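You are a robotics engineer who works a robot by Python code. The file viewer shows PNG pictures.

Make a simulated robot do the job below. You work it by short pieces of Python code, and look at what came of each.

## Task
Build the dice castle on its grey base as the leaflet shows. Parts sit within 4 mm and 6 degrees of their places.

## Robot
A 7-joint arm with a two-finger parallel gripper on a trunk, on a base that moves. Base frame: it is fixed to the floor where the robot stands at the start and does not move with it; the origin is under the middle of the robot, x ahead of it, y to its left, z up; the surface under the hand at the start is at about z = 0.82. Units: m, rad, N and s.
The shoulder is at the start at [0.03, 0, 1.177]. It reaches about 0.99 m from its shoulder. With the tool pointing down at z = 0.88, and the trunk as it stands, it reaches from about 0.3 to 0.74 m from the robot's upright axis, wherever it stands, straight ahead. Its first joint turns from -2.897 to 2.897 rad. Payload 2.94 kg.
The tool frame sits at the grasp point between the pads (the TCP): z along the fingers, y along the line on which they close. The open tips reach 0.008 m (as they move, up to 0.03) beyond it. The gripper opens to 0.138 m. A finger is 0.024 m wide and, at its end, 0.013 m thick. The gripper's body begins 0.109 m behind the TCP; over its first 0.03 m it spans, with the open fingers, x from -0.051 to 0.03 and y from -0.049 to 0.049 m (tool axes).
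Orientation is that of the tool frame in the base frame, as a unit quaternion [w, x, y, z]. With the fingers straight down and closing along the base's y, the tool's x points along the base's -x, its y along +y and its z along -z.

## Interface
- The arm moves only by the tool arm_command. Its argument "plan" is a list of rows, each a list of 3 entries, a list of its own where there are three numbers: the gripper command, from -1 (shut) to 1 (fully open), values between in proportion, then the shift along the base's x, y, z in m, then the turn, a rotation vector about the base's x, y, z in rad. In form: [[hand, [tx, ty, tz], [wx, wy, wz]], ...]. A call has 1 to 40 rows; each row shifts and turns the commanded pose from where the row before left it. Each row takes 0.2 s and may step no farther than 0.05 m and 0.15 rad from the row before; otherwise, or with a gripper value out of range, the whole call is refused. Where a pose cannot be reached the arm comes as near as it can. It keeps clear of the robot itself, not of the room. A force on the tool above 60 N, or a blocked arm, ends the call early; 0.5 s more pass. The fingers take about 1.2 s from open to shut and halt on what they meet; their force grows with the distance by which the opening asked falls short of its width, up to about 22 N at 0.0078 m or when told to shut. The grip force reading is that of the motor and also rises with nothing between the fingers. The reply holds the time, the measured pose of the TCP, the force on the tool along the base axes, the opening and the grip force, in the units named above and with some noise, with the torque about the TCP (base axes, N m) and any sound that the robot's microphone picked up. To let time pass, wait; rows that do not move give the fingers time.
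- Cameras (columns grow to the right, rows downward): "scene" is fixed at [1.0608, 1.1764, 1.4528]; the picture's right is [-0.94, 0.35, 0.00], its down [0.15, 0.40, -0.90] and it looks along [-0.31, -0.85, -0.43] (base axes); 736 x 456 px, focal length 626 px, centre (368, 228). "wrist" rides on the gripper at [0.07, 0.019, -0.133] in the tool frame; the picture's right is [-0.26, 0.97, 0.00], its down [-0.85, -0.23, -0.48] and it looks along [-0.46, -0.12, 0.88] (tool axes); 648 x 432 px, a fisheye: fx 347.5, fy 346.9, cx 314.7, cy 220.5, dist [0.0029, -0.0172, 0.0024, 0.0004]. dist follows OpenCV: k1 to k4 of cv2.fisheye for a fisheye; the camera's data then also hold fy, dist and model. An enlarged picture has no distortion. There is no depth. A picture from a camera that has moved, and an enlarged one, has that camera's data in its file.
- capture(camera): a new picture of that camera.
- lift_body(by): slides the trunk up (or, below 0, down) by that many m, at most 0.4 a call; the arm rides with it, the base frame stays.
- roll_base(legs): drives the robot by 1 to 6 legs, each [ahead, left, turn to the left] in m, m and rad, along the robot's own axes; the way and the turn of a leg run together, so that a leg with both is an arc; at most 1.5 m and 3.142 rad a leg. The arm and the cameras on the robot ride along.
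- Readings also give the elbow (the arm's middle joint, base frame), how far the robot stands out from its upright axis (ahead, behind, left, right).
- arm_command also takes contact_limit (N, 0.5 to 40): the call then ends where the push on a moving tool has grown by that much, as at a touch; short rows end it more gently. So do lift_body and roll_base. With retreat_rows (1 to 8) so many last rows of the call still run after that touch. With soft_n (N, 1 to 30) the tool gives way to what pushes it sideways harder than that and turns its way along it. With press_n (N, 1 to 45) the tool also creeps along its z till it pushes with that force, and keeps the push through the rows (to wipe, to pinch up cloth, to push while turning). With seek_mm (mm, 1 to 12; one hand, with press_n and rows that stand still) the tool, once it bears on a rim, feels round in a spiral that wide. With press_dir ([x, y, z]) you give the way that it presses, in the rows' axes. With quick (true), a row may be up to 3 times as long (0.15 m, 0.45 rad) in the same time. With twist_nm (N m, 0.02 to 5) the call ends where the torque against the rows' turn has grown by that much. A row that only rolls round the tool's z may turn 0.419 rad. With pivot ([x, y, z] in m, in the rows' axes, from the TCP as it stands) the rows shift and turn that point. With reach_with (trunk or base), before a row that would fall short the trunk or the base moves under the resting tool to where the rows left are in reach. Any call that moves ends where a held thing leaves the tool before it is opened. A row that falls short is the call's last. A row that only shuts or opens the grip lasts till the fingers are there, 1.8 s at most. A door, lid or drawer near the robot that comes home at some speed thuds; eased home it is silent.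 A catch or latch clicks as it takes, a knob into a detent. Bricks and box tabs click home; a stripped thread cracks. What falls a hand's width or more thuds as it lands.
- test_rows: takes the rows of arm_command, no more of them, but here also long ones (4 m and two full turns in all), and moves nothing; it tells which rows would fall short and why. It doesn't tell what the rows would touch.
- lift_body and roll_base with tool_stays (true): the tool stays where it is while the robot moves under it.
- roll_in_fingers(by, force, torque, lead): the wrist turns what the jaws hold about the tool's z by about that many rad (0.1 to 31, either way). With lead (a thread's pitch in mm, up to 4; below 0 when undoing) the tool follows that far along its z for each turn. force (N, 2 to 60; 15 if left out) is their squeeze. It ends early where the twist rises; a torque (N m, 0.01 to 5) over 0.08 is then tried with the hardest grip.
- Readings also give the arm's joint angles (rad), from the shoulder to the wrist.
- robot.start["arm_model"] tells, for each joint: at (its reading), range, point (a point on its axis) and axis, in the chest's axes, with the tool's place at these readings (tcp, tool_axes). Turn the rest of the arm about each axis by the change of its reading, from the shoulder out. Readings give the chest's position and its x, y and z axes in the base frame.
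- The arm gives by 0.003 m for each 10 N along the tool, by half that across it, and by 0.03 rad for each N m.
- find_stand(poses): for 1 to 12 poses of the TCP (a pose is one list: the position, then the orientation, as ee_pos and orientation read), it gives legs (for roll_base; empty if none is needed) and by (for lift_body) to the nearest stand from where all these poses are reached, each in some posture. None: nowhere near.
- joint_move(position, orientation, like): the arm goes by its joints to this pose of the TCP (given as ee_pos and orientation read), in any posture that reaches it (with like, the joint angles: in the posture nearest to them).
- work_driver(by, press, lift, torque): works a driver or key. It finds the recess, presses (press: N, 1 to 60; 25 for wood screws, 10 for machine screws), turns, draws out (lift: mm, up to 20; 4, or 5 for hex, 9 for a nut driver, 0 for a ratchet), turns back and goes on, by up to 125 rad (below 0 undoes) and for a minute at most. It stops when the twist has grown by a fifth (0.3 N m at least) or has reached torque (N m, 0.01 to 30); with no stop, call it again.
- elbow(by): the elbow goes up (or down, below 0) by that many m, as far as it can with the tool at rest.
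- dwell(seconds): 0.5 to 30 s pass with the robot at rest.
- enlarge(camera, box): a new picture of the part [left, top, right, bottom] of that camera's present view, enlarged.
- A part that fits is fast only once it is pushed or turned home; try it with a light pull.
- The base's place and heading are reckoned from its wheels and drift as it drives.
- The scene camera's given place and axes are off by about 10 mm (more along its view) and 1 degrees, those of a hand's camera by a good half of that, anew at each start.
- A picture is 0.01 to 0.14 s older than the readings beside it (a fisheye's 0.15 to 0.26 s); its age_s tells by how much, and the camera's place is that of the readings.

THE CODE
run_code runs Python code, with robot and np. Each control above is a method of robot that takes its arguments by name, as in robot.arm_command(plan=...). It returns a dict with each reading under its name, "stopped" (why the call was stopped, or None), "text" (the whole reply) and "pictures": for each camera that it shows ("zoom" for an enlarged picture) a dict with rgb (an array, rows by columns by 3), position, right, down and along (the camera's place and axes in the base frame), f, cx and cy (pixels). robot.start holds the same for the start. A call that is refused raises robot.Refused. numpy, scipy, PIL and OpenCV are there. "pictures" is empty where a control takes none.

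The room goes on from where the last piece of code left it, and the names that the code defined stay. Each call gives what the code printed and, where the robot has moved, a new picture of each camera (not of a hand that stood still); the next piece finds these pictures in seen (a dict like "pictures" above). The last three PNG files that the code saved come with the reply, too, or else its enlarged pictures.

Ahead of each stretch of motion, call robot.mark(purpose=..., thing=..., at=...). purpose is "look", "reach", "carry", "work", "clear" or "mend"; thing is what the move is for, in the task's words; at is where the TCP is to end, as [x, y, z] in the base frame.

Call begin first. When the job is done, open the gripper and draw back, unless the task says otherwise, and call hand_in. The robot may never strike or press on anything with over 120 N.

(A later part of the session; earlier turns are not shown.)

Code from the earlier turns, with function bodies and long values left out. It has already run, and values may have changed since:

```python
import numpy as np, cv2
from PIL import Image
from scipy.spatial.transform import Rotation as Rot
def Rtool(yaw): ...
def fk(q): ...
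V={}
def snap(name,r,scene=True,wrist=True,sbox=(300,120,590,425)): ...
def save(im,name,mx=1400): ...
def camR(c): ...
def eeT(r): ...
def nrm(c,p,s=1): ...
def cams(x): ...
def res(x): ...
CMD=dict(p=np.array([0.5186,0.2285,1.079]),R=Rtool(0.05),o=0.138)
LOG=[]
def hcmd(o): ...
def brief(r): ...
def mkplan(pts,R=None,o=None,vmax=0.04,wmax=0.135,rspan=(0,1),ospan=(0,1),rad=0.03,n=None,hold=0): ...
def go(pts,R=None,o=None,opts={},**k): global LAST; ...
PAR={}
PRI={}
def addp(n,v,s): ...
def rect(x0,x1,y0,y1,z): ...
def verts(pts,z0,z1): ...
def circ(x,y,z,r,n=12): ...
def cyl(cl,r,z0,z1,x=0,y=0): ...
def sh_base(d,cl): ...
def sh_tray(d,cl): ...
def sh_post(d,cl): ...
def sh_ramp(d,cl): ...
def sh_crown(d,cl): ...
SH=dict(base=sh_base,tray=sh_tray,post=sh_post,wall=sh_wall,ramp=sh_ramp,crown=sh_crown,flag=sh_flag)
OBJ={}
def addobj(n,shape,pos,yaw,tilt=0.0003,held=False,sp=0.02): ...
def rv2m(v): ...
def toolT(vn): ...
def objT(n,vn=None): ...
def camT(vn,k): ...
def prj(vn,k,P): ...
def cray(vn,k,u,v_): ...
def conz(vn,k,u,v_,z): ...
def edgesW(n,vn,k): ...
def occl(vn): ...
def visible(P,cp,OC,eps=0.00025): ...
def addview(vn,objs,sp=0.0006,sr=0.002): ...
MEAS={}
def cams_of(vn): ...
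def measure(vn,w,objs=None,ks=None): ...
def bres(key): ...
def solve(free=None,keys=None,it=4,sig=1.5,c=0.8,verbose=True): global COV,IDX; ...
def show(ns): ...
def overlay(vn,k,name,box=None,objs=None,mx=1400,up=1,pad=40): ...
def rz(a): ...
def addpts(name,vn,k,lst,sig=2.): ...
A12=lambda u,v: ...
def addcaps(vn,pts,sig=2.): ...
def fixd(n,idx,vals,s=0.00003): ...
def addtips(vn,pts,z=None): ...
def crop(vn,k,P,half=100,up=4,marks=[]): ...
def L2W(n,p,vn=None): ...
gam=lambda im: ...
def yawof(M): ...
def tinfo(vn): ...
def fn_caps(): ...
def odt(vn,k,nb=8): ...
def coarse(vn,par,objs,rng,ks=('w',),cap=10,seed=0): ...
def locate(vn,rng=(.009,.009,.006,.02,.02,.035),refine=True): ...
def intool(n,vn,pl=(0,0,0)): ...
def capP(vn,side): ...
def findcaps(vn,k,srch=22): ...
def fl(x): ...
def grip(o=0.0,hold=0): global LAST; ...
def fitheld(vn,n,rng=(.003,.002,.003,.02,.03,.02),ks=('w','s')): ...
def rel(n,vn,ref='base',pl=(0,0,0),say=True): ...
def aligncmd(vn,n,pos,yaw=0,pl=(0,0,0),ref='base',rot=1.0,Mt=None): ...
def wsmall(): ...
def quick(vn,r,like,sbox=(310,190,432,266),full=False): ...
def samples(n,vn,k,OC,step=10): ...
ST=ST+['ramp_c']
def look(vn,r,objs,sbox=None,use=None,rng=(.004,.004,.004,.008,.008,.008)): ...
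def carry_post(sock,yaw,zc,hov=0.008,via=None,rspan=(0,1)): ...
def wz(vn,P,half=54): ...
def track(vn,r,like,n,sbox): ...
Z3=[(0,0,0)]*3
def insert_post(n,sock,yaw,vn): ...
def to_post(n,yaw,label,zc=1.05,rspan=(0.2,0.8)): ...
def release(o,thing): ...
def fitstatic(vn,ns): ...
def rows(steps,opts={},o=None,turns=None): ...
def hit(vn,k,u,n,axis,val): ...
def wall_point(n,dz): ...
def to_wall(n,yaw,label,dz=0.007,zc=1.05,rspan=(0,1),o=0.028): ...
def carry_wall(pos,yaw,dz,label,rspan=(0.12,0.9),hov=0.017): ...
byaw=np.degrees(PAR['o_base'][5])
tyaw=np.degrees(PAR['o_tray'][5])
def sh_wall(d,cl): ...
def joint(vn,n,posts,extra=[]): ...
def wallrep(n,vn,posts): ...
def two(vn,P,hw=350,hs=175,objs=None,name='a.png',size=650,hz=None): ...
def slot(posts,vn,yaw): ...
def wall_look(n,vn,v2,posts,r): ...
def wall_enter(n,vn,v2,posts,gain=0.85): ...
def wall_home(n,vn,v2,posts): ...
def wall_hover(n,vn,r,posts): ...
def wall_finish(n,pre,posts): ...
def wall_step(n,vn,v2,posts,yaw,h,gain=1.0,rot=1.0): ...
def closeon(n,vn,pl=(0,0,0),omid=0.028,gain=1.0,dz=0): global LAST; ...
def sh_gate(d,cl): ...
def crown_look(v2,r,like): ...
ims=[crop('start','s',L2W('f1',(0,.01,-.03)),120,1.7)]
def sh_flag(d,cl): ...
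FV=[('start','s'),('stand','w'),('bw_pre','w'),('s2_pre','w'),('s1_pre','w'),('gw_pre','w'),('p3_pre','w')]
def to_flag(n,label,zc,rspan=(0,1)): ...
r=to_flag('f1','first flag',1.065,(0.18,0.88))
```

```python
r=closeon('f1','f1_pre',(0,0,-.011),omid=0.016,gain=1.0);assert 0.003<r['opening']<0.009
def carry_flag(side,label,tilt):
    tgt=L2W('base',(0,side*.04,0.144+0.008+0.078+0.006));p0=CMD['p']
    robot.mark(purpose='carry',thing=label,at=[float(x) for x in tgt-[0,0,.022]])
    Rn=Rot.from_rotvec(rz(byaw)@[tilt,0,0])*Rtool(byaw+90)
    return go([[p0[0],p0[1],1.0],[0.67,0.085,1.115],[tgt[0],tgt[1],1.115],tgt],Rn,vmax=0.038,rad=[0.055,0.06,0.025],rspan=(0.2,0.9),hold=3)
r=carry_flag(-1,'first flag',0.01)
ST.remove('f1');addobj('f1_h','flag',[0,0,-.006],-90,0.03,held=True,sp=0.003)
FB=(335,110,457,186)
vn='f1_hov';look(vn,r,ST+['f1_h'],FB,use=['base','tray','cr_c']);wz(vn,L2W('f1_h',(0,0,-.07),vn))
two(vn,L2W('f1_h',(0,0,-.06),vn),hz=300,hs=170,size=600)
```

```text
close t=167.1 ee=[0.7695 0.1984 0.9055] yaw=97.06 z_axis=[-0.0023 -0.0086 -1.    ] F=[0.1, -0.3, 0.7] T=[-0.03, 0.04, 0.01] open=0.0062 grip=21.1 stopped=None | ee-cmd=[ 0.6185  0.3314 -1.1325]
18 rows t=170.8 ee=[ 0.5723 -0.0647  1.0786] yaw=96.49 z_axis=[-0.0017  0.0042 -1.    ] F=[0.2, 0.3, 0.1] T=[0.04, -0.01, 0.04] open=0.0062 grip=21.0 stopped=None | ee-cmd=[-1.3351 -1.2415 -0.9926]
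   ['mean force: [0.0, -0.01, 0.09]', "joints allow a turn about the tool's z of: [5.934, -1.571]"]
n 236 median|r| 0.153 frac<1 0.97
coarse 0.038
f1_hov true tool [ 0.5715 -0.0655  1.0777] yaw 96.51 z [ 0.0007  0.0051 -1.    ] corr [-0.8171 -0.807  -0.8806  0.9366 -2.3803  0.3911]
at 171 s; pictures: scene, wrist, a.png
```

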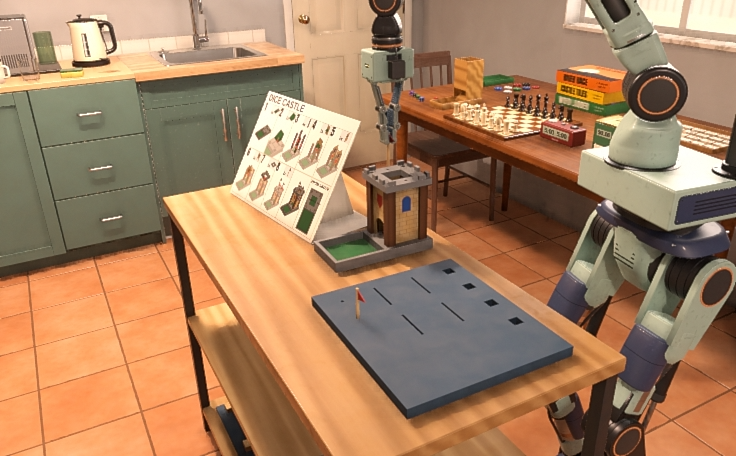

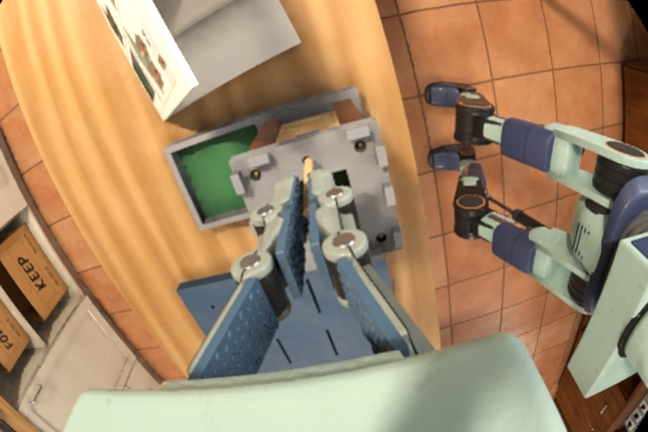

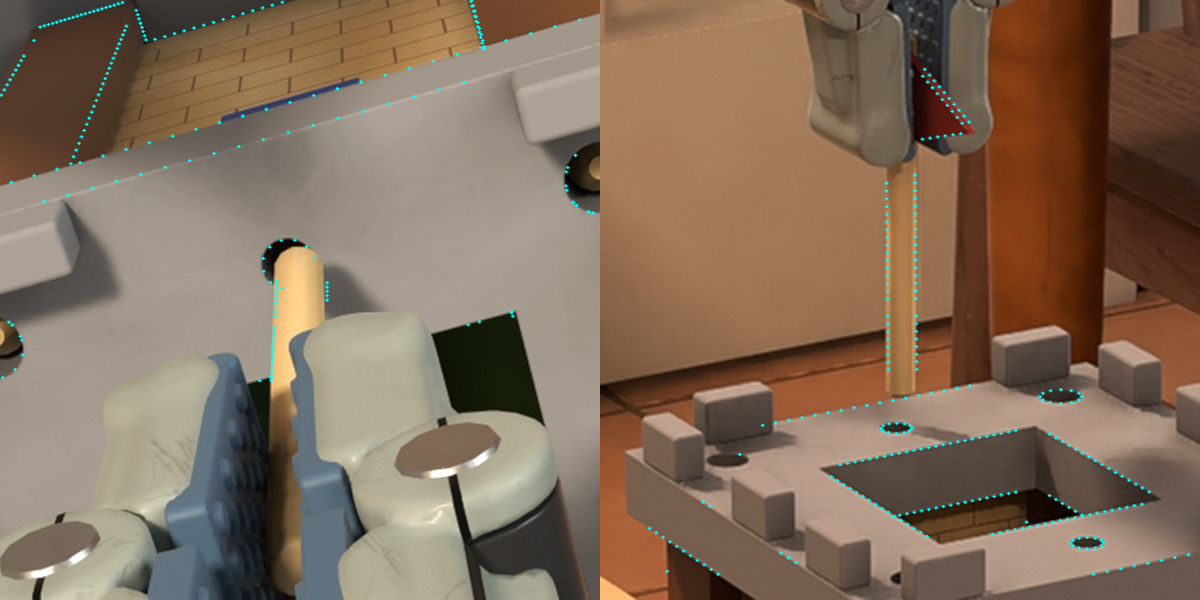

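```python
_shf=sh_flag
def sh_flagh(d,cl):
    E,B=_shf(d,cl);r_=d[0]-.0002;a0=np.arctan2(cl[1],cl[0])
    for t in a0+np.linspace(-1.1,1.1,9):
        c,s=np.cos(t),np.sin(t);e=r_*.15;E.append(((r_*c+e*s,r_*s-e*c,-d[6]),(r_*c-e*s,r_*s+e*c,-d[6])))
    return E,[(-.0029,.0029,-.0015,.0015,-d[6],-.001),(-.0015,.0015,-.0029,.0029,-d[6],-.001),(-.0022,.0022,-.0022,.0022,-d[6],-.001)]
SH['flagh']=sh_flagh;dd=PAR['d_flag'].copy();dd[6]=0.077;addp('d_flagh',dd,[.00002]*6+[.002]);OBJ['f1_h']['shape']='flagh'
def flag_fit(vn,n,first=True):
    objs=[n,'cr_c','base','tray']
    for w in ((6,4,3,2.5) if first else (4,2.5)):
        measure(vn,w,objs);solve(['o_'+n,'o_cr_c','v_'+vn,'d_flagh'],[k for k in MEAS if k[0]==vn or k[2] in(n,'cr_c','f1_h')],it=3,c=w/3,verbose=w<3)
    return rel(n,vn,pl=(0,0,-PAR['d_flagh'][6]))
flag_fit('f1_hov','f1_h');show(['o_f1_h','d_flagh']);rel('cr_c','f1_hov');rel('cr_c','f1_hov',pl=(0,.04,0))
two('f1_hov',L2W('f1_h',(0,0,-.075),'f1_hov'),hz=110,hs=60,size=500)
```

```text
n 525 median|r| 0.176 frac<1 0.99
f1_h (0, 0, np.float64(-0.07746334024042126)) in base [ -1.51 -40.99 151.08] yaw -1.28 axis [-0.0085  0.0095  0.9999]
o_f1_h [  0.94   0.26  -6.04  -0.53   0.69 -90.73] +- [1.2  0.46 0.69 0.37 0.9  1.17]
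d_flagh [ 2.99  0.8  31.51  2.7  11.95 21.   77.46] +- [0.02 0.02 0.02 0.02 0.02 0.02 0.68]
cr_c (0, 0, 0) in base [  0.35   0.38 144.25] yaw -179.97 axis [-0.0002 -0.0005  1.    ]
cr_c (0, 0.04, 0) in base [  0.37 -39.62 144.23] yaw -179.97 axis [-0.0002 -0.0005  1.    ]
at 171 s; pictures: a.png
```

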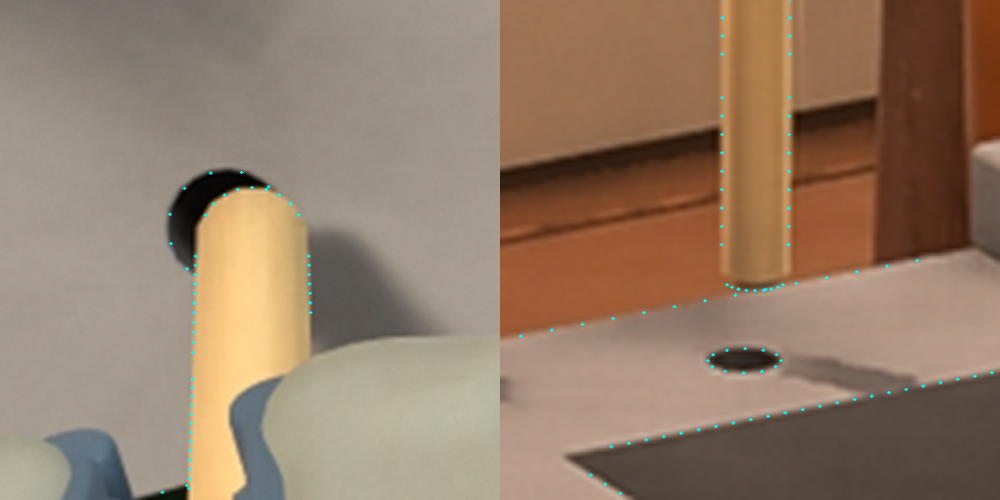

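```python
def flag_prior(n,ry): PRI['o_'+n][0][4]=ry;PRI['o_'+n][1][:]=[.001,.0002,.001,.002,.004,.05]
flag_prior('f1_h',0.01);flag_fit('f1_hov','f1_h',False);show(['o_f1_h','d_flagh'])
def flag_err(n,vn,side):
    e=L2W('cr_c',(0,-side*.04,0))-L2W(n,(0,0,-PAR['d_flagh'][6]),vn);print('foot->hole mm',(e*1000).round(2));return e
def flag_look(n,vn,v2,r,side):
    quick(v2,r,vn,FB);wz(v2,L2W(n,(0,0,-.07),v2));flag_fit(v2,n,False);two(v2,L2W('cr_c',(0,-side*.04,0)),hz=110,hs=60,size=450);return flag_err(n,v2,side)
e=flag_err('f1_h','f1_hov',-1);d=e+[0,0,.0022];rv=np.array([0,0,.012])
r=rows([d*[.7,.7,.5],d*[.3,.3,.5]]+Z3,turns=[rv*.7,rv*.3]+[np.zeros(3)]*3)
e=flag_look('f1_h','f1_hov','f1_2',r,-1)
```

```text
n 524 median|r| 0.187 frac<1 0.98
f1_h (0, 0, np.float64(-0.07749854615296353)) in base [ -1.64 -40.96 151.1 ] yaw -0.62 axis [-0.0021  0.0091  1.    ]
o_f1_h [  0.92  -0.13  -5.95  -0.15   0.67 -90.06] +- [0.28 0.11 0.42 0.09 0.2  1.07]
d_flagh [ 2.98  0.8  31.51  2.7  11.95 21.   77.5 ] +- [0.02 0.02 0.02 0.02 0.02 0.02 0.43]
foot->hole mm [ 1.81  1.59 -6.88]
t=171.9 ee=[ 0.5763 -0.0633  1.0745] yaw=97.54 z_axis=[-0.003   0.0026 -1.    ] F=[0.1, 0.2, -1.2] T=[-0.01, 0.01, 0.02] open=0.0062 grip=21.5 stopped=None | ee-cmd=[ 0.8551 -1.4276 -0.4173]
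   ['mean force: [0.02, -0.02, -0.03]']
n 238 median|r| 0.136 frac<1 0.98
coarse 0.037
f1_2 true tool [ 0.5756 -0.0634  1.0744] yaw 97.51 z [-0.0017  0.0029 -1.    ] corr [-0.7421 -0.065  -0.1499  0.2744 -1.2583 -0.5187]
n 879 median|r| 0.217 frac<1 0.98
f1_h (0, 0, np.float64(-0.0774619244454783)) in base [  2.16 -39.81 147.2 ] yaw 0.16 axis [-0.0022  0.0099  0.9999]
foot->hole mm [-1.8  -0.02 -2.97]
at 172 s; pictures: scene, wrist, a.png
```

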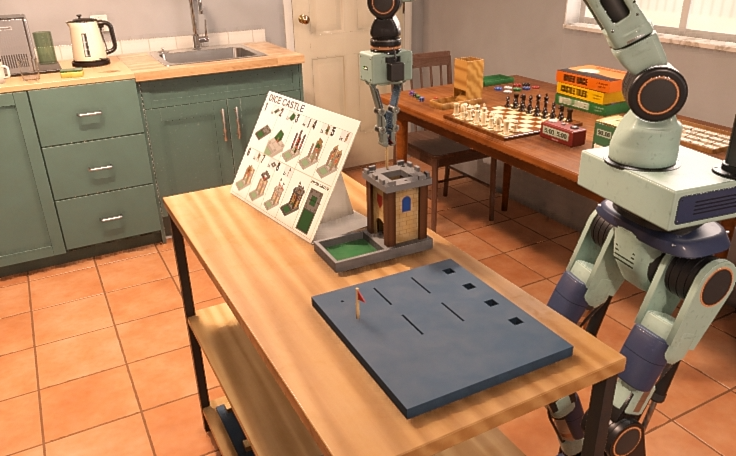

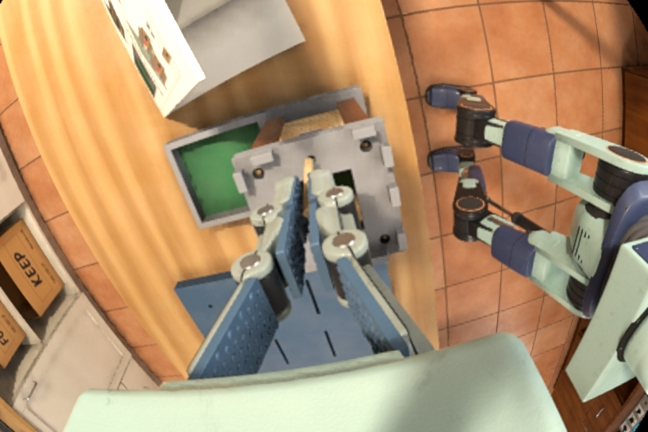

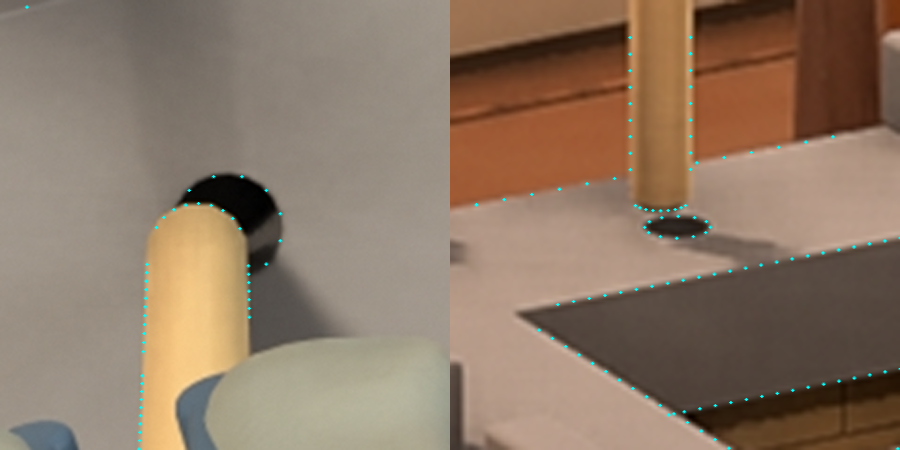

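```python
r=rows([(-.0012,0,-.0015)]+Z3)
e=flag_look('f1_h','f1_2','f1_3',r,-1)
for c,x in LOG[-3:]: print(x['joint angles'])
```

```text
t=172.8 ee=[ 0.5752 -0.0635  1.0738] yaw=97.54 z_axis=[-0.003   0.0026 -1.    ] F=[-1.3, 1.0, 0.0] T=[0.01, -0.02, -0.02] open=0.0062 grip=20.5 stopped=None | ee-cmd=[ 0.9551 -1.6276  0.3827]
   ['mean force: [0.13, 0.03, 0.24]']
n 240 median|r| 0.133 frac<1 0.97
coarse 0.034
f1_3 true tool [ 0.5746 -0.063   1.0733] yaw 97.50 z [-0.0021  0.0029 -1.    ] corr [-0.6318  0.4844 -0.4848  0.2625 -0.9112 -0.688 ]
n 1233 median|r| 0.217 frac<1 0.98
f1_h (0, 0, np.float64(-0.07745099151310035)) in base [  1.16 -39.35 146.16] yaw 0.03 axis [-0.0024  0.011   0.9999]
foot->hole mm [-0.75 -0.36 -1.94]
[0.579, 0.497, 0.068, 1.543, -0.033, 1.105, -2.189]
[0.576, 0.508, 0.072, 1.539, -0.037, 1.1, -2.197]
[0.578, 0.506, 0.072, 1.545, -0.037, 1.096, -2.197]
at 173 s; pictures: scene, wrist, a.png
```

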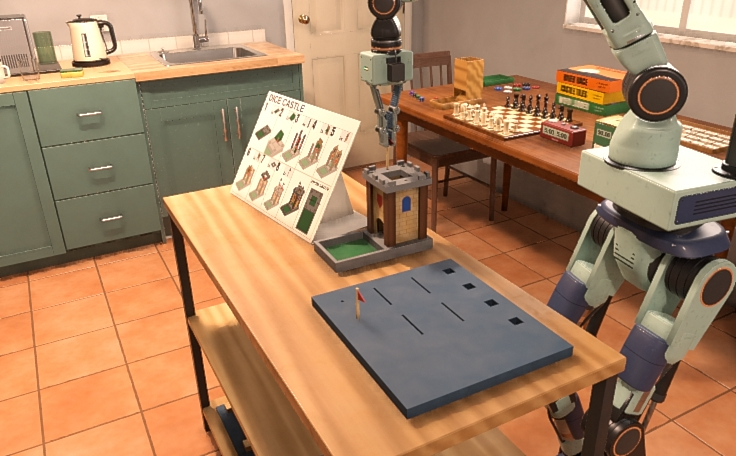

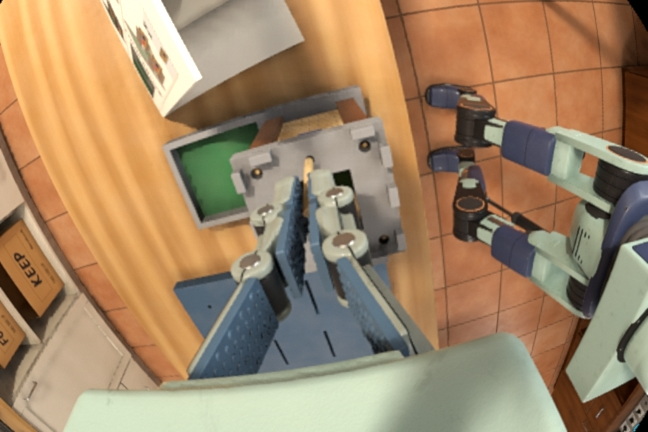

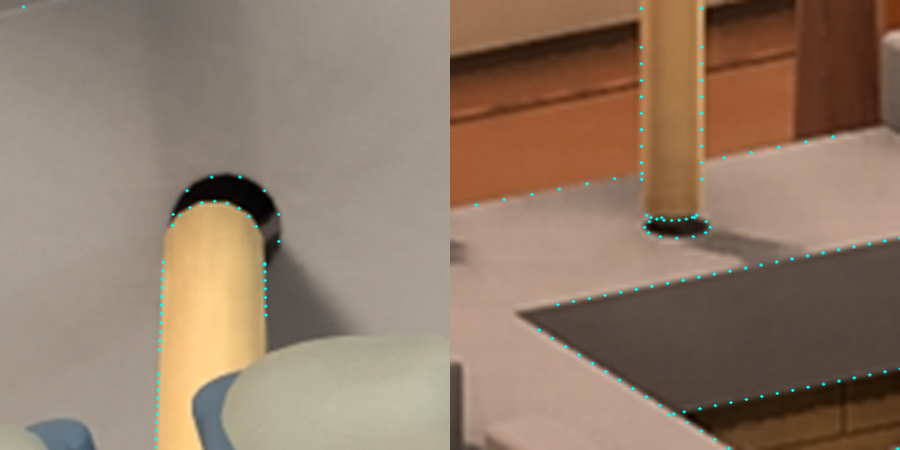

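```python
r=rows([(-.0006,-.0003,-.0005),(0,0,-.001),(0,0,-.001),(0,0,-.001),(0,0,-.0015),(0,0,-.002)]+Z3,dict(contact_limit=2.5))
e=flag_look('f1_h','f1_3','f1_4',r,-1)
```

```text
t=174.8 ee=[ 0.575  -0.0633  1.0672] yaw=97.54 z_axis=[-0.003   0.0026 -1.    ] F=[-0.6, 0.2, 0.4] T=[-0.01, 0.03, -0.02] open=0.0062 grip=21.1 stopped=None | ee-cmd=[ 1.3551 -1.1276  0.7827]
   ['mean force: [-0.06, 0.09, -0.05]']
n 229 median|r| 0.152 frac<1 0.95
coarse 0.032
f1_4 true tool [ 0.5743 -0.0632  1.0663] yaw 97.48 z [-0.0027  0.0032 -1.    ] corr [-0.7415  0.1073 -0.9286  0.5834 -0.2664 -1.0452]
n 1536 median|r| 0.223 frac<1 0.98
f1_h (0, 0, np.float64(-0.07741564403284985)) in base [  0.8  -39.42 139.  ] yaw -0.16 axis [-0.002   0.0109  0.9999]
foot->hole mm [-0.39 -0.24  5.23]
at 175 s; pictures: scene, wrist, a.png
```

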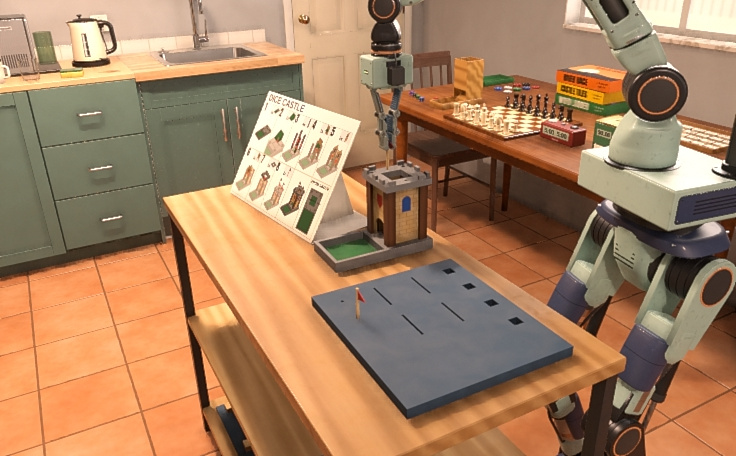

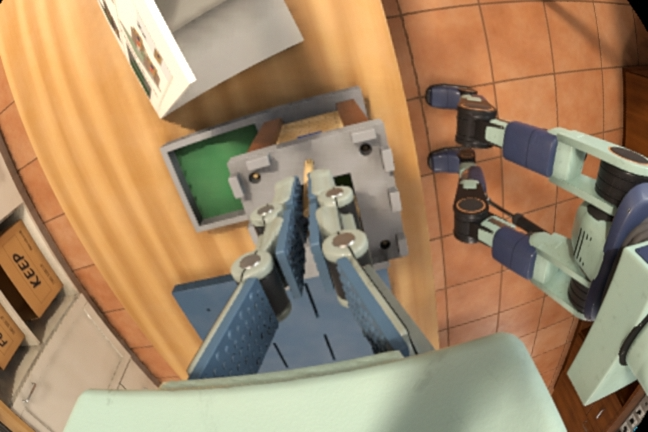

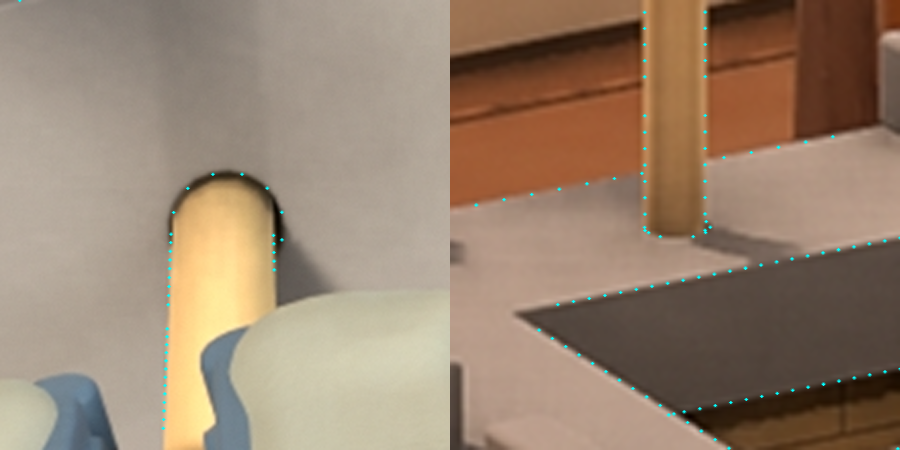

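```python
r=rows([(-.0003,-.0002,-.002),(0,0,-.002),(0,0,-.002),(0,0,-.0015),(0,0,-.0015),(0,0,-.0015),(0,0,-.0015)]+Z3,dict(contact_limit=4))
e=flag_look('f1_h','f1_4','f1_5',r,-1)
```

```text
t=176.2 ee=[ 0.5744 -0.0636  1.0606] yaw=97.54 z_axis=[-0.003   0.0026 -1.    ] F=[-0.7, -0.4, 0.5] T=[0.02, 0.01, 0.04] open=0.0062 grip=21.5 stopped=stopped in row 4: the force on the tool changed by as much as was asked; the commanded pose now lies on the row's line, as far along as the tool got | ee-cmd=[ 1.0551 -1.2276  6.1827]
   ["stopped in row 4: the force on the tool changed by as much as was asked; the commanded pose now lies on the row's line, as far along as the tool got"]
n 229 median|r| 0.184 frac<1 0.96
coarse 0.04
f1_5 true tool [ 0.5737 -0.0636  1.0608] yaw 97.53 z [-0.0022  0.0019 -1.    ] corr [-0.7087 -0.0141  0.2062 -0.7629 -0.7951 -0.2699]
n 1834 median|r| 0.237 frac<1 0.98
f1_h (0, 0, np.float64(-0.07745955562070764)) in base [  0.18 -39.95 133.82] yaw -0.19 axis [-0.0021  0.0127  0.9999]
foot->hole mm [ 0.16  0.36 10.43]
at 176 s; pictures: scene, wrist, a.png
```

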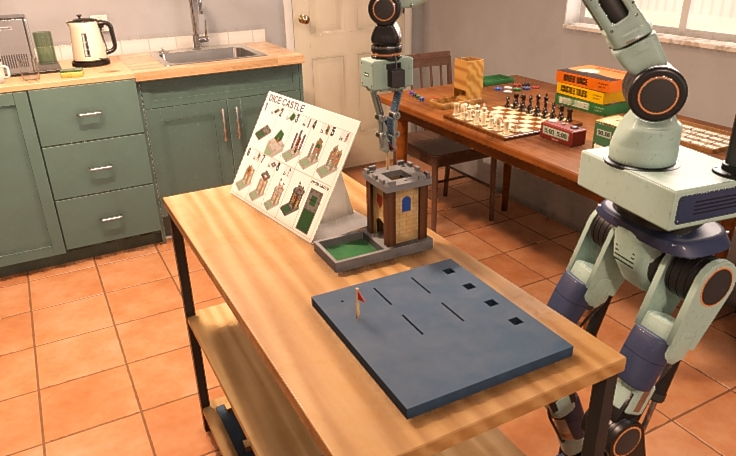

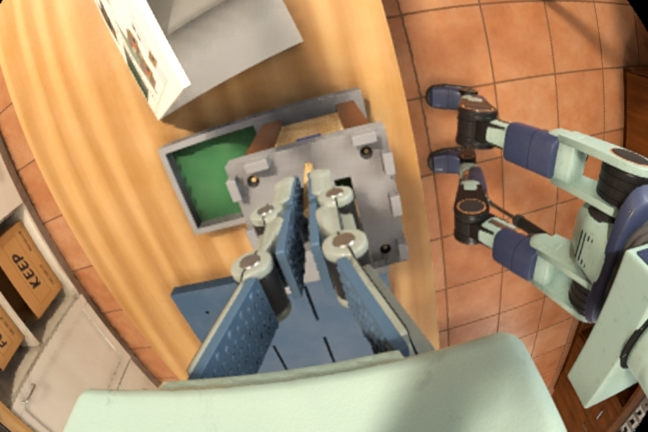

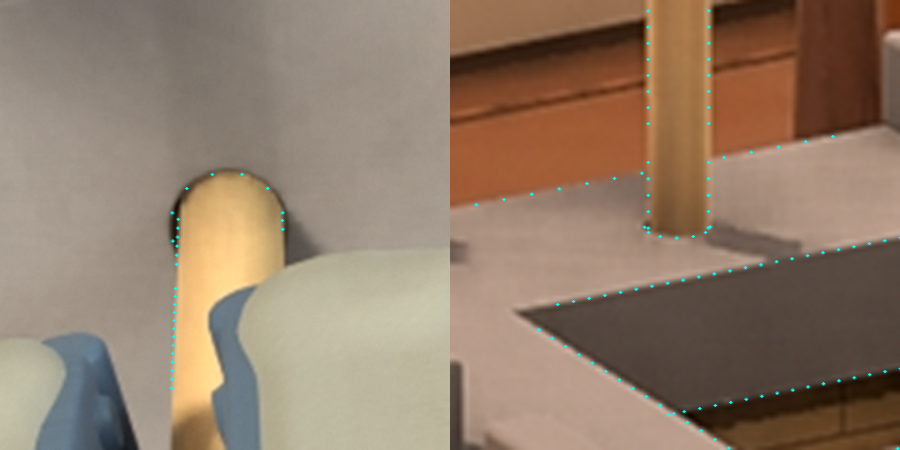

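```python
r=release(0.024,'first flag')
r=to_flag('f2','second flag',1.12)
addobj('f1_c','flag',L2W('cr_c',(0,.04,.0667)),byaw,0.04,sp=0.003);ST.append('f1_c')
look('f2_pre',r,ST,(320,120,442,330));intool('f2','f2_pre',(0,0,-.011))
Image.fromarray(np.hstack([crop('f2_pre','s',L2W('f1_c',(0,0,-.04)),150,1.5),crop('f2_pre','w',L2W('f2',(0,0,-.02)),300,.75)])).save('a.png')
```

```text
grip t=176.7 ee=[ 0.5743 -0.0636  1.0606] yaw=97.54 z_axis=[-0.0032  0.0055 -1.    ] F=[0.4, 0.2, 0.1] T=[-0.02, -0.03, -0.01] open=0.0238 grip=0.2 stopped=None | ee-cmd=[ 0.9551 -1.2276  0.    ]
19 rows t=180.6 ee=[0.7621 0.2619 0.9079] yaw=97.06 z_axis=[ 0. -0. -1.] F=[0.2, 0.0, 0.4] T=[-0.02, 0.01, 0.0] open=0.0238 grip=0.0 stopped=None | ee-cmd=[ 0.3312 -1.8612  1.1923]
   ['mean force: [0.0, 0.08, -0.15]', "joints allow a turn about the tool's z of: [5.061, -1.745]"]
n 86 median|r| 0.201 frac<1 0.95
coarse 0.026
f2_pre true tool [0.7623 0.263  0.9083] yaw 97.03 z [ 0.0006 -0.0003 -1.    ] corr [ 0.1638  1.0619  0.3941 -0.2514 -0.5511 -0.4332]
f2 in hand frame (mm) [  0.86   0.4  -19.59] yaw -89.66 axis [ 0.0191 -0.0014  0.9998]
at 181 s; pictures: scene, wrist, a.png
```

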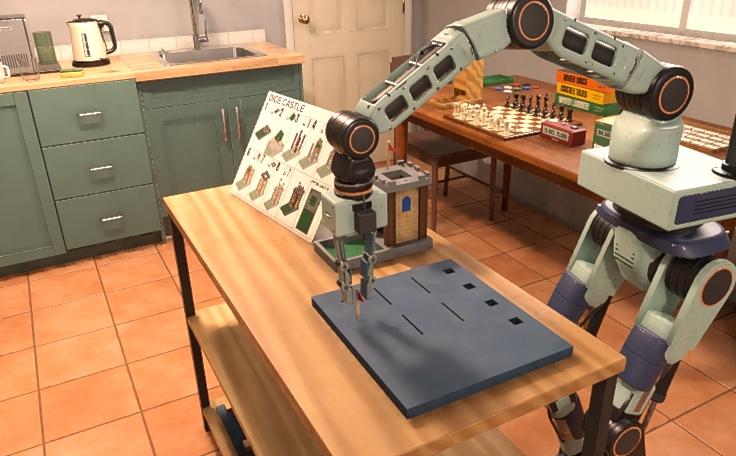

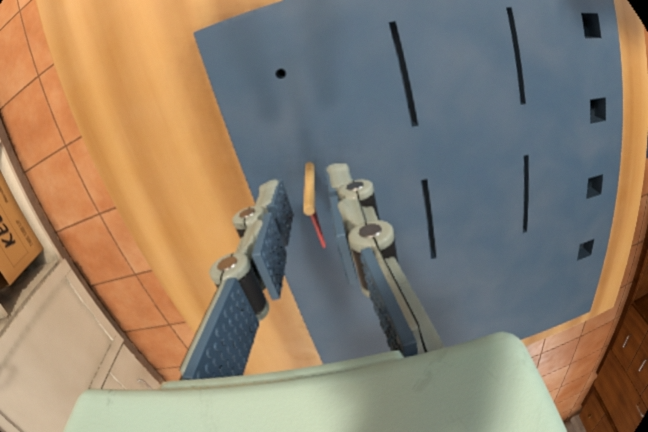

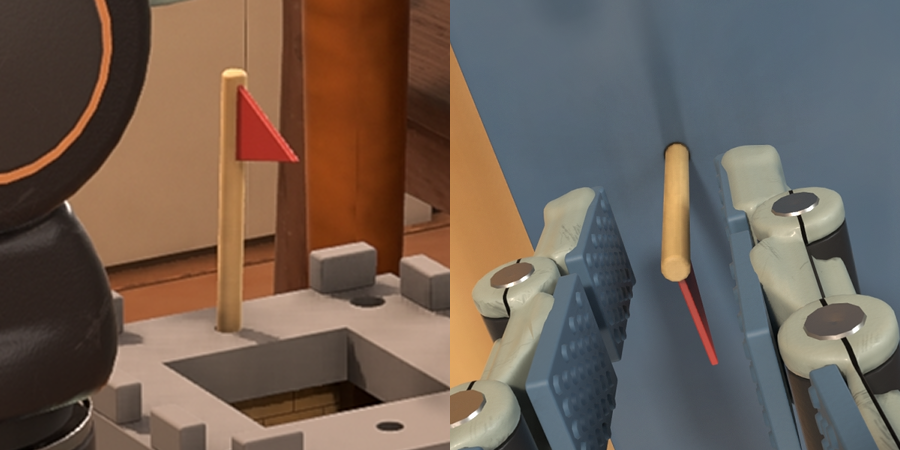

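```python
r=closeon('f2','f2_pre',(0,0,-.011),omid=0.016,gain=0.8,dz=-0.002);assert 0.003<r['opening']<0.009
dz=r['ee_pos'][2]-0.8997
CMD['p']=CMD['p']+[-0.0003,-0.0012,0]
r=carry_flag(1,'second flag',0.019)
ST.remove('f2');addobj('f2_h','flagh',[0,0,-dz],-90,0.03,held=True,sp=0.003);flag_prior('f2_h',0.019);PAR['o_f2_h'][4]=0.019
vn='f2_hov';look(vn,r,ST+['f2_h'],FB,use=['base','tray','cr_c']);wz(vn,L2W('f2_h',(0,0,-.07),vn))
flag_fit(vn,'f2_h');show(['o_f2_h','d_flagh']);e=flag_err('f2_h',vn,1)
two(vn,L2W('f2_h',(0,0,-.06),vn),hz=200,hs=150,size=500)
```

```text
close t=181.3 ee=[0.762  0.2633 0.9058] yaw=97.06 z_axis=[ 0.0028  0.0002 -1.    ] F=[-0.5, -0.2, 0.9] T=[0.04, -0.02, 0.0] open=0.0059 grip=21.4 stopped=None | ee-cmd=[ 0.6272 -1.1006  1.0923]
18 rows t=185.0 ee=[0.5649 0.0161 1.0794] yaw=96.48 z_axis=[-0.005   0.0125 -0.9999] F=[-0.8, 0.7, -0.5] T=[-0.02, 0.02, -0.01] open=0.0059 grip=20.6 stopped=None | ee-cmd=[ 1.0802  0.1629 -0.1936]
   ['mean force: [-0.19, 0.06, -0.33]', "joints allow a turn about the tool's z of: [5.934, -1.047]"]
n 410 median|r| 0.147 frac<1 0.97
coarse 0.038
f2_hov true tool [0.5658 0.0163 1.0797] yaw 96.51 z [-0.0071  0.0119 -0.9999] corr [ 0.9014  0.1557  0.2771 -0.5559  2.1413  0.5193]
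n 2402 median|r| 0.22 frac<1 0.97
f2_h (0, 0, np.float64(-0.07744224929155094)) in base [  1.29  40.67 152.83] yaw 0.59 axis [0.0065 0.0067 1.    ]
o_f2_h [  1.01   0.13  -5.88   0.05   1.1  -88.88] +- [0.26 0.1  0.22 0.09 0.19 0.79]
d_flagh [ 2.99  0.8  31.51  2.7  11.95 21.   77.44] +- [0.01 0.02 0.02 0.02 0.02 0.02 0.09]
foot->hole mm [-0.94 -0.41 -8.56]
at 185 s; pictures: scene, wrist, a.png
```

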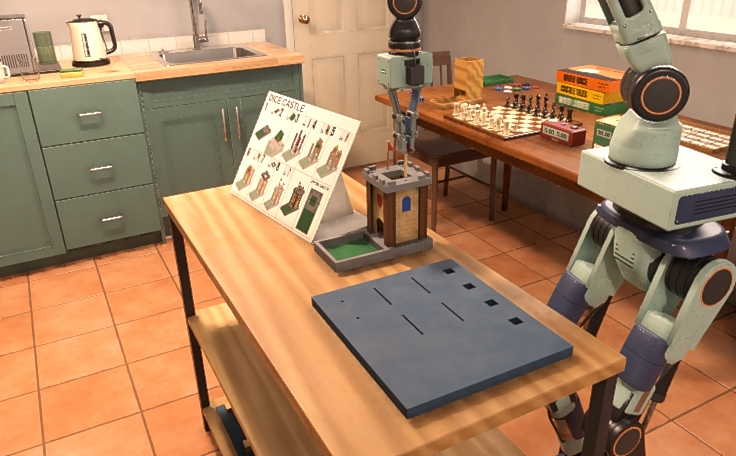

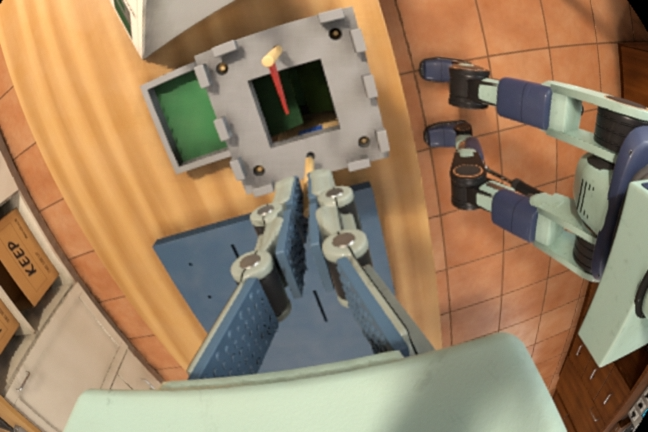

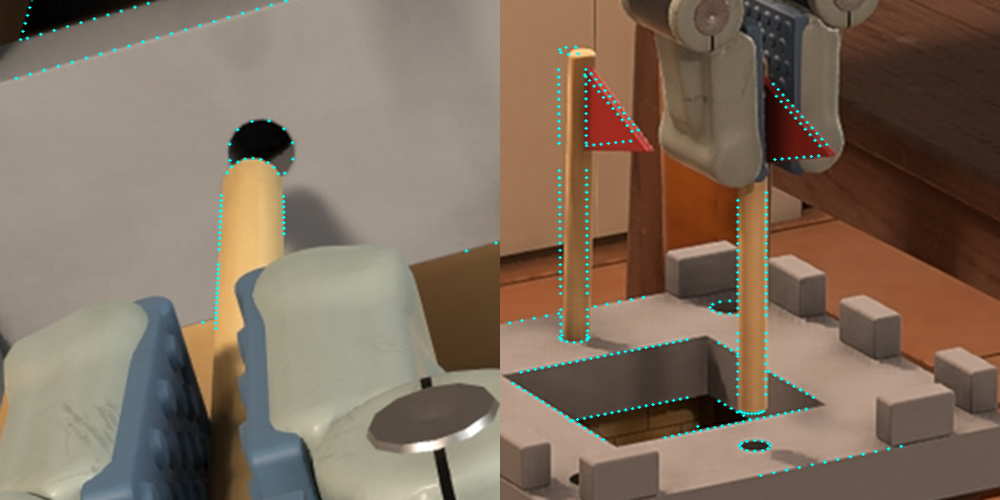

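```python
d=e*[.7,.7,1]+[0,0,.0024]
r=rows([d*[.7,.7,.5],d*[.3,.3,.5]]+Z3)
e=flag_look('f2_h','f2_hov','f2_2',r,1)
if np.linalg.norm(e[:2])<0.001:
    r=rows([e*[.85,.85,0]+[0,0,-.0007],(0,0,-.001),(0,0,-.001),(0,0,-.0015),(0,0,-.002),(0,0,-.0025),(0,0,-.0025),(0,0,-.002),(0,0,-.0015),(0,0,-.0015),(0,0,-.0015)]+Z3,dict(contact_limit=3))
    e=flag_look('f2_h','f2_2','f2_3',r,1)
```

```text
t=186.1 ee=[0.5642 0.0162 1.0731] yaw=96.48 z_axis=[-0.005   0.0125 -0.9999] F=[-0.2, 0.9, -0.1] T=[0.01, 0.0, -0.02] open=0.0059 grip=21.1 stopped=None | ee-cmd=[ 1.0353  0.5466 -0.3374]
   ['mean force: [0.13, 0.09, 0.02]']
n 393 median|r| 0.128 frac<1 0.99
coarse 0.033
f2_2 true tool [0.5638 0.0167 1.0737] yaw 96.51 z [-0.0074  0.0123 -0.9999] corr [-0.42    0.4913  0.604  -0.1286  2.4305  0.4801]
n 2989 median|r| 0.221 frac<1 0.97
f2_h (0, 0, np.float64(-0.07742795721936706)) in base [ -0.61  41.42 146.76] yaw 0.59 axis [0.007  0.0064 1.    ]
foot->hole mm [ 1.05 -0.91 -2.48]
at 186 s; pictures: scene, wrist, a.png
```

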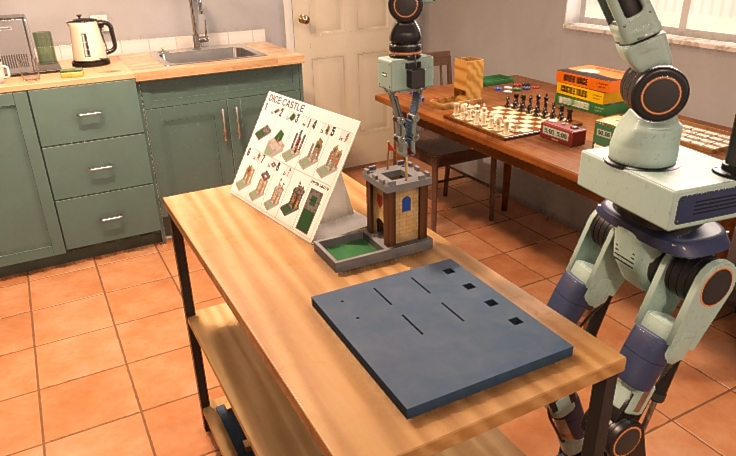

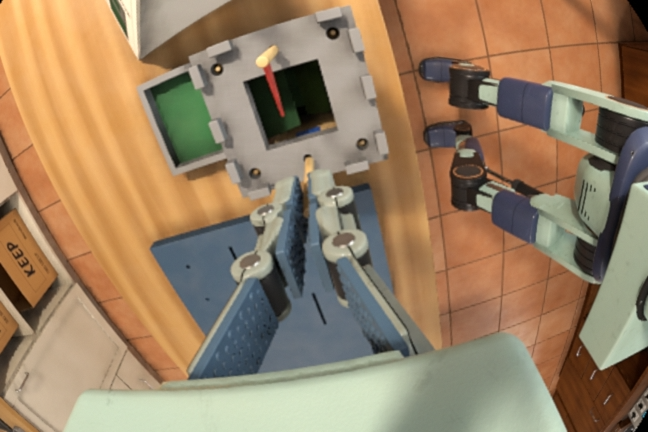

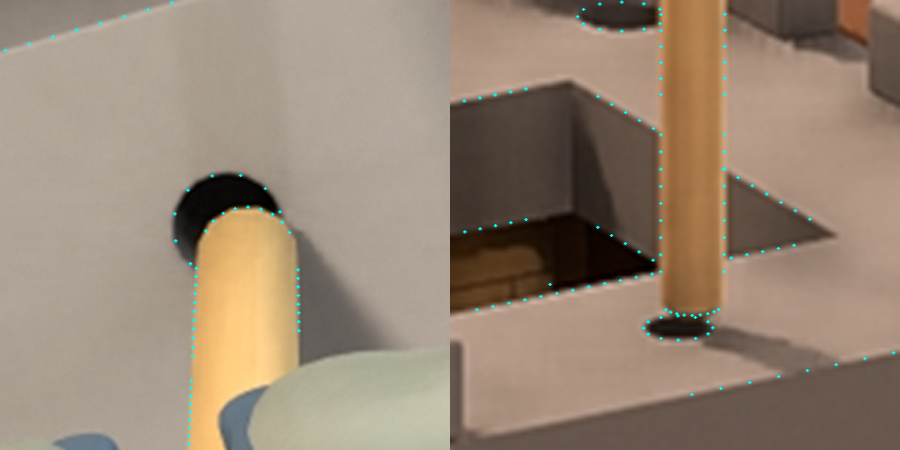

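```python
r=rows([(.0007,-.0007,-.001)]+Z3)
e=flag_look('f2_h','f2_2','f2_3',r,1)
if np.linalg.norm(e[:2])<0.0009:
    r=rows([e*[.8,.8,0]+[0,0,-.0005],(0,0,-.001),(0,0,-.001),(0,0,-.0015),(0,0,-.002),(0,0,-.0025),(0,0,-.002),(0,0,-.0015),(0,0,-.0015),(0,0,-.0015),(0,0,-.0015)]+Z3,dict(contact_limit=3))
    e=flag_look('f2_h','f2_3','f2_4',r,1)
```

```text
t=187.0 ee=[0.565  0.0147 1.0722] yaw=96.48 z_axis=[-0.005   0.0125 -0.9999] F=[-0.6, 0.3, 0.4] T=[-0.02, -0.01, 0.0] open=0.0059 grip=21.1 stopped=None | ee-cmd=[ 1.1353 -0.2534 -0.2374]
   ['mean force: [-0.26, -0.07, -0.02]']
n 396 median|r| 0.139 frac<1 0.99
coarse 0.034
f2_3 true tool [0.5645 0.0153 1.0729] yaw 96.51 z [-0.007   0.0122 -0.9999] corr [-0.4775  0.5851  0.6894 -0.2463  2.0155  0.5283]
n 3579 median|r| 0.221 frac<1 0.97
f2_h (0, 0, np.float64(-0.0774244291182587)) in base [  0.    39.96 145.78] yaw 0.83 axis [0.0065 0.0071 1.    ]
foot->hole mm [ 0.26  0.45 -1.51]
t=189.7 ee=[0.5649 0.0157 1.0616] yaw=96.48 z_axis=[-0.005   0.0125 -0.9999] F=[0.0, -0.2, 0.4] T=[0.01, 0.0, 0.02] open=0.0059 grip=21.2 stopped=stopped in row 11: the force on the tool changed by as much as was asked; the commanded pose now lies on the row's line, as far along as the tool got | ee-cmd=[0.8276 0.3834 5.6626]
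   ["stopped in row 11: the force on the tool changed by as much as was asked; the commanded pose now lies on the row's line, as far along as the tool got"]
n 397 median|r| 0.144 frac<1 0.98
coarse 0.039
f2_4 true tool [0.565  0.0153 1.0612] yaw 96.46 z [-0.0078  0.0129 -0.9999] corr [ 0.093  -0.3755 -0.3945  0.4497  2.8339 -0.3485]
n 4128 median|r| 0.221 frac<1 0.97
f2_h (0, 0, np.float64(-0.07741820941159827)) in base [  0.43  40.   134.09] yaw 0.98 axis [0.0074 0.0067 1.    ]
foot->hole mm [-0.16  0.36 10.18]
at 190 s; pictures: scene, wrist, a.png
```

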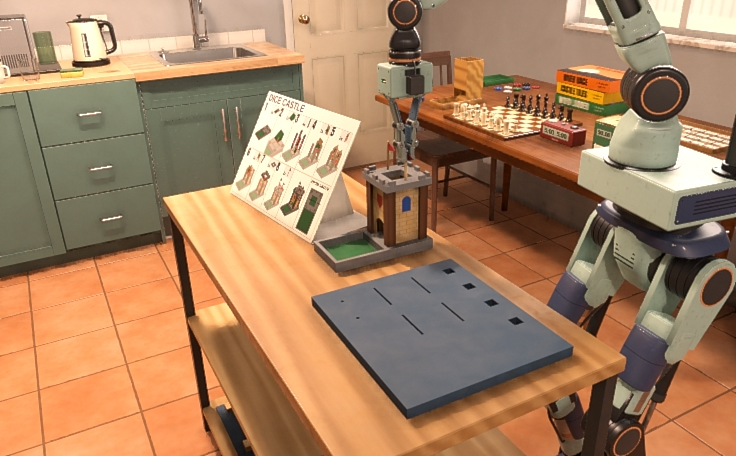

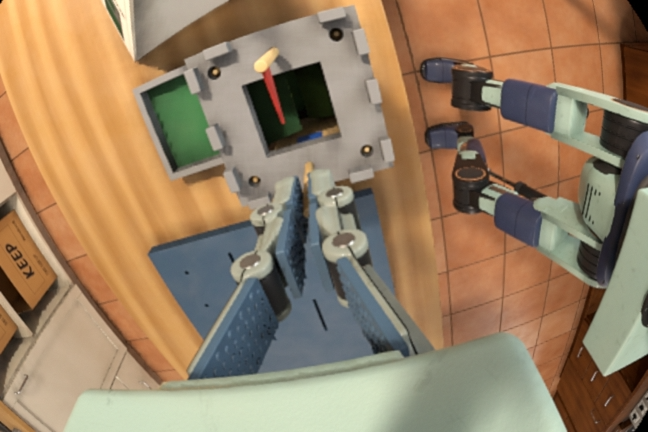

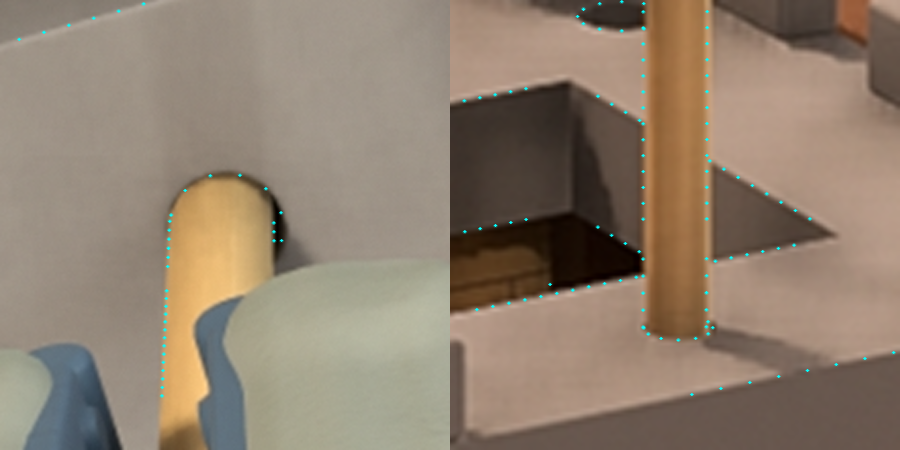

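```python
robot.mark(purpose='clear',thing='second flag',at=[0.55,0.09,1.17])
r=grip(0.024);p0=CMD['p']
r=go([[p0[0],p0[1],1.15],[0.55,0.09,1.17]],Rtool(byaw+90),0.138,vmax=0.03,rad=0.035,ospan=(0.25,1),hold=4)
addobj('f2_c','flag',L2W('cr_c',(0,-.04,.0667)),byaw,0.04,sp=0.003);ST.append('f2_c')
b0=PAR['o_base'].copy()
look('end',r,ST,(305,125,440,280),use=['base','tray','cr_c'])
for n in('f1_c','f2_c'):
    coarse('end','o_'+n,[n],(.004,.004,.002,.06,.06,.2),ks=('w','s'),cap=4)
fitstatic('end',['f1_c','f2_c','cr_c'])
measure('end',4,['base']);solve(['o_base'],[k for k in MEAS if k[0]=='end' and k[2]=='base']);print('base moved',(PAR['o_base']-b0)*1000)
a=V['end']['s']['rgb'];b=overlay('end','w',None,[600,0,1600,930],['f1_c','f2_c','cr_c','base'])
Image.fromarray(np.hstack([a[:925],b[:925]])).save('a.png')
```

```text
grip t=190.4 ee=[0.5649 0.0157 1.0616] yaw=96.48 z_axis=[-0.005   0.0125 -0.9999] F=[0.1, 0.4, -0.6] T=[-0.01, 0.02, 0.0] open=0.024 grip=0.0 stopped=None | ee-cmd=[0.8276 0.3834 0.    ]
12 rows t=192.9 ee=[0.5496 0.0888 1.1689] yaw=96.32 z_axis=[-0.0012 -0.0043 -1.    ] F=[-0.4, 1.2, 0.5] T=[0.01, -0.02, 0.02] open=0.1379 grip=0.1 stopped=None | ee-cmd=[-0.4 -1.2 -1.1]
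   ['mean force: [0.08, 0.01, 0.11]', "joints allow a turn about the tool's z of: [5.061, -1.047]"]
n 297 median|r| 0.127 frac<1 0.99
coarse 0.032
end true tool [0.5504 0.0895 1.1694] yaw 96.42 z [ 0.0006 -0.0044 -1.    ] corr [ 0.8252  0.746   0.5326 -0.0708 -1.7357  1.7168]
f1_c (0, 0, 0) in base [ -0.78 -38.51 210.33] yaw -1.08 axis [-0.0032  0.0264  0.9996]
f2_c (0, 0, 0) in base [ -1.96  42.29 210.38] yaw 1.07 axis [-0.0213  0.0429  0.9989]
cr_c (0, 0, 0) in base [  0.34   0.38 144.3 ] yaw -179.89 axis [-0.0004  0.0009  1.    ]
n 272 median|r| 0.109 frac<1 0.99
base moved [ 0.0231 -0.0801 -0.0209  0.0178 -0.0902  0.4099]
at 193 s; pictures: scene, wrist, a.png
```

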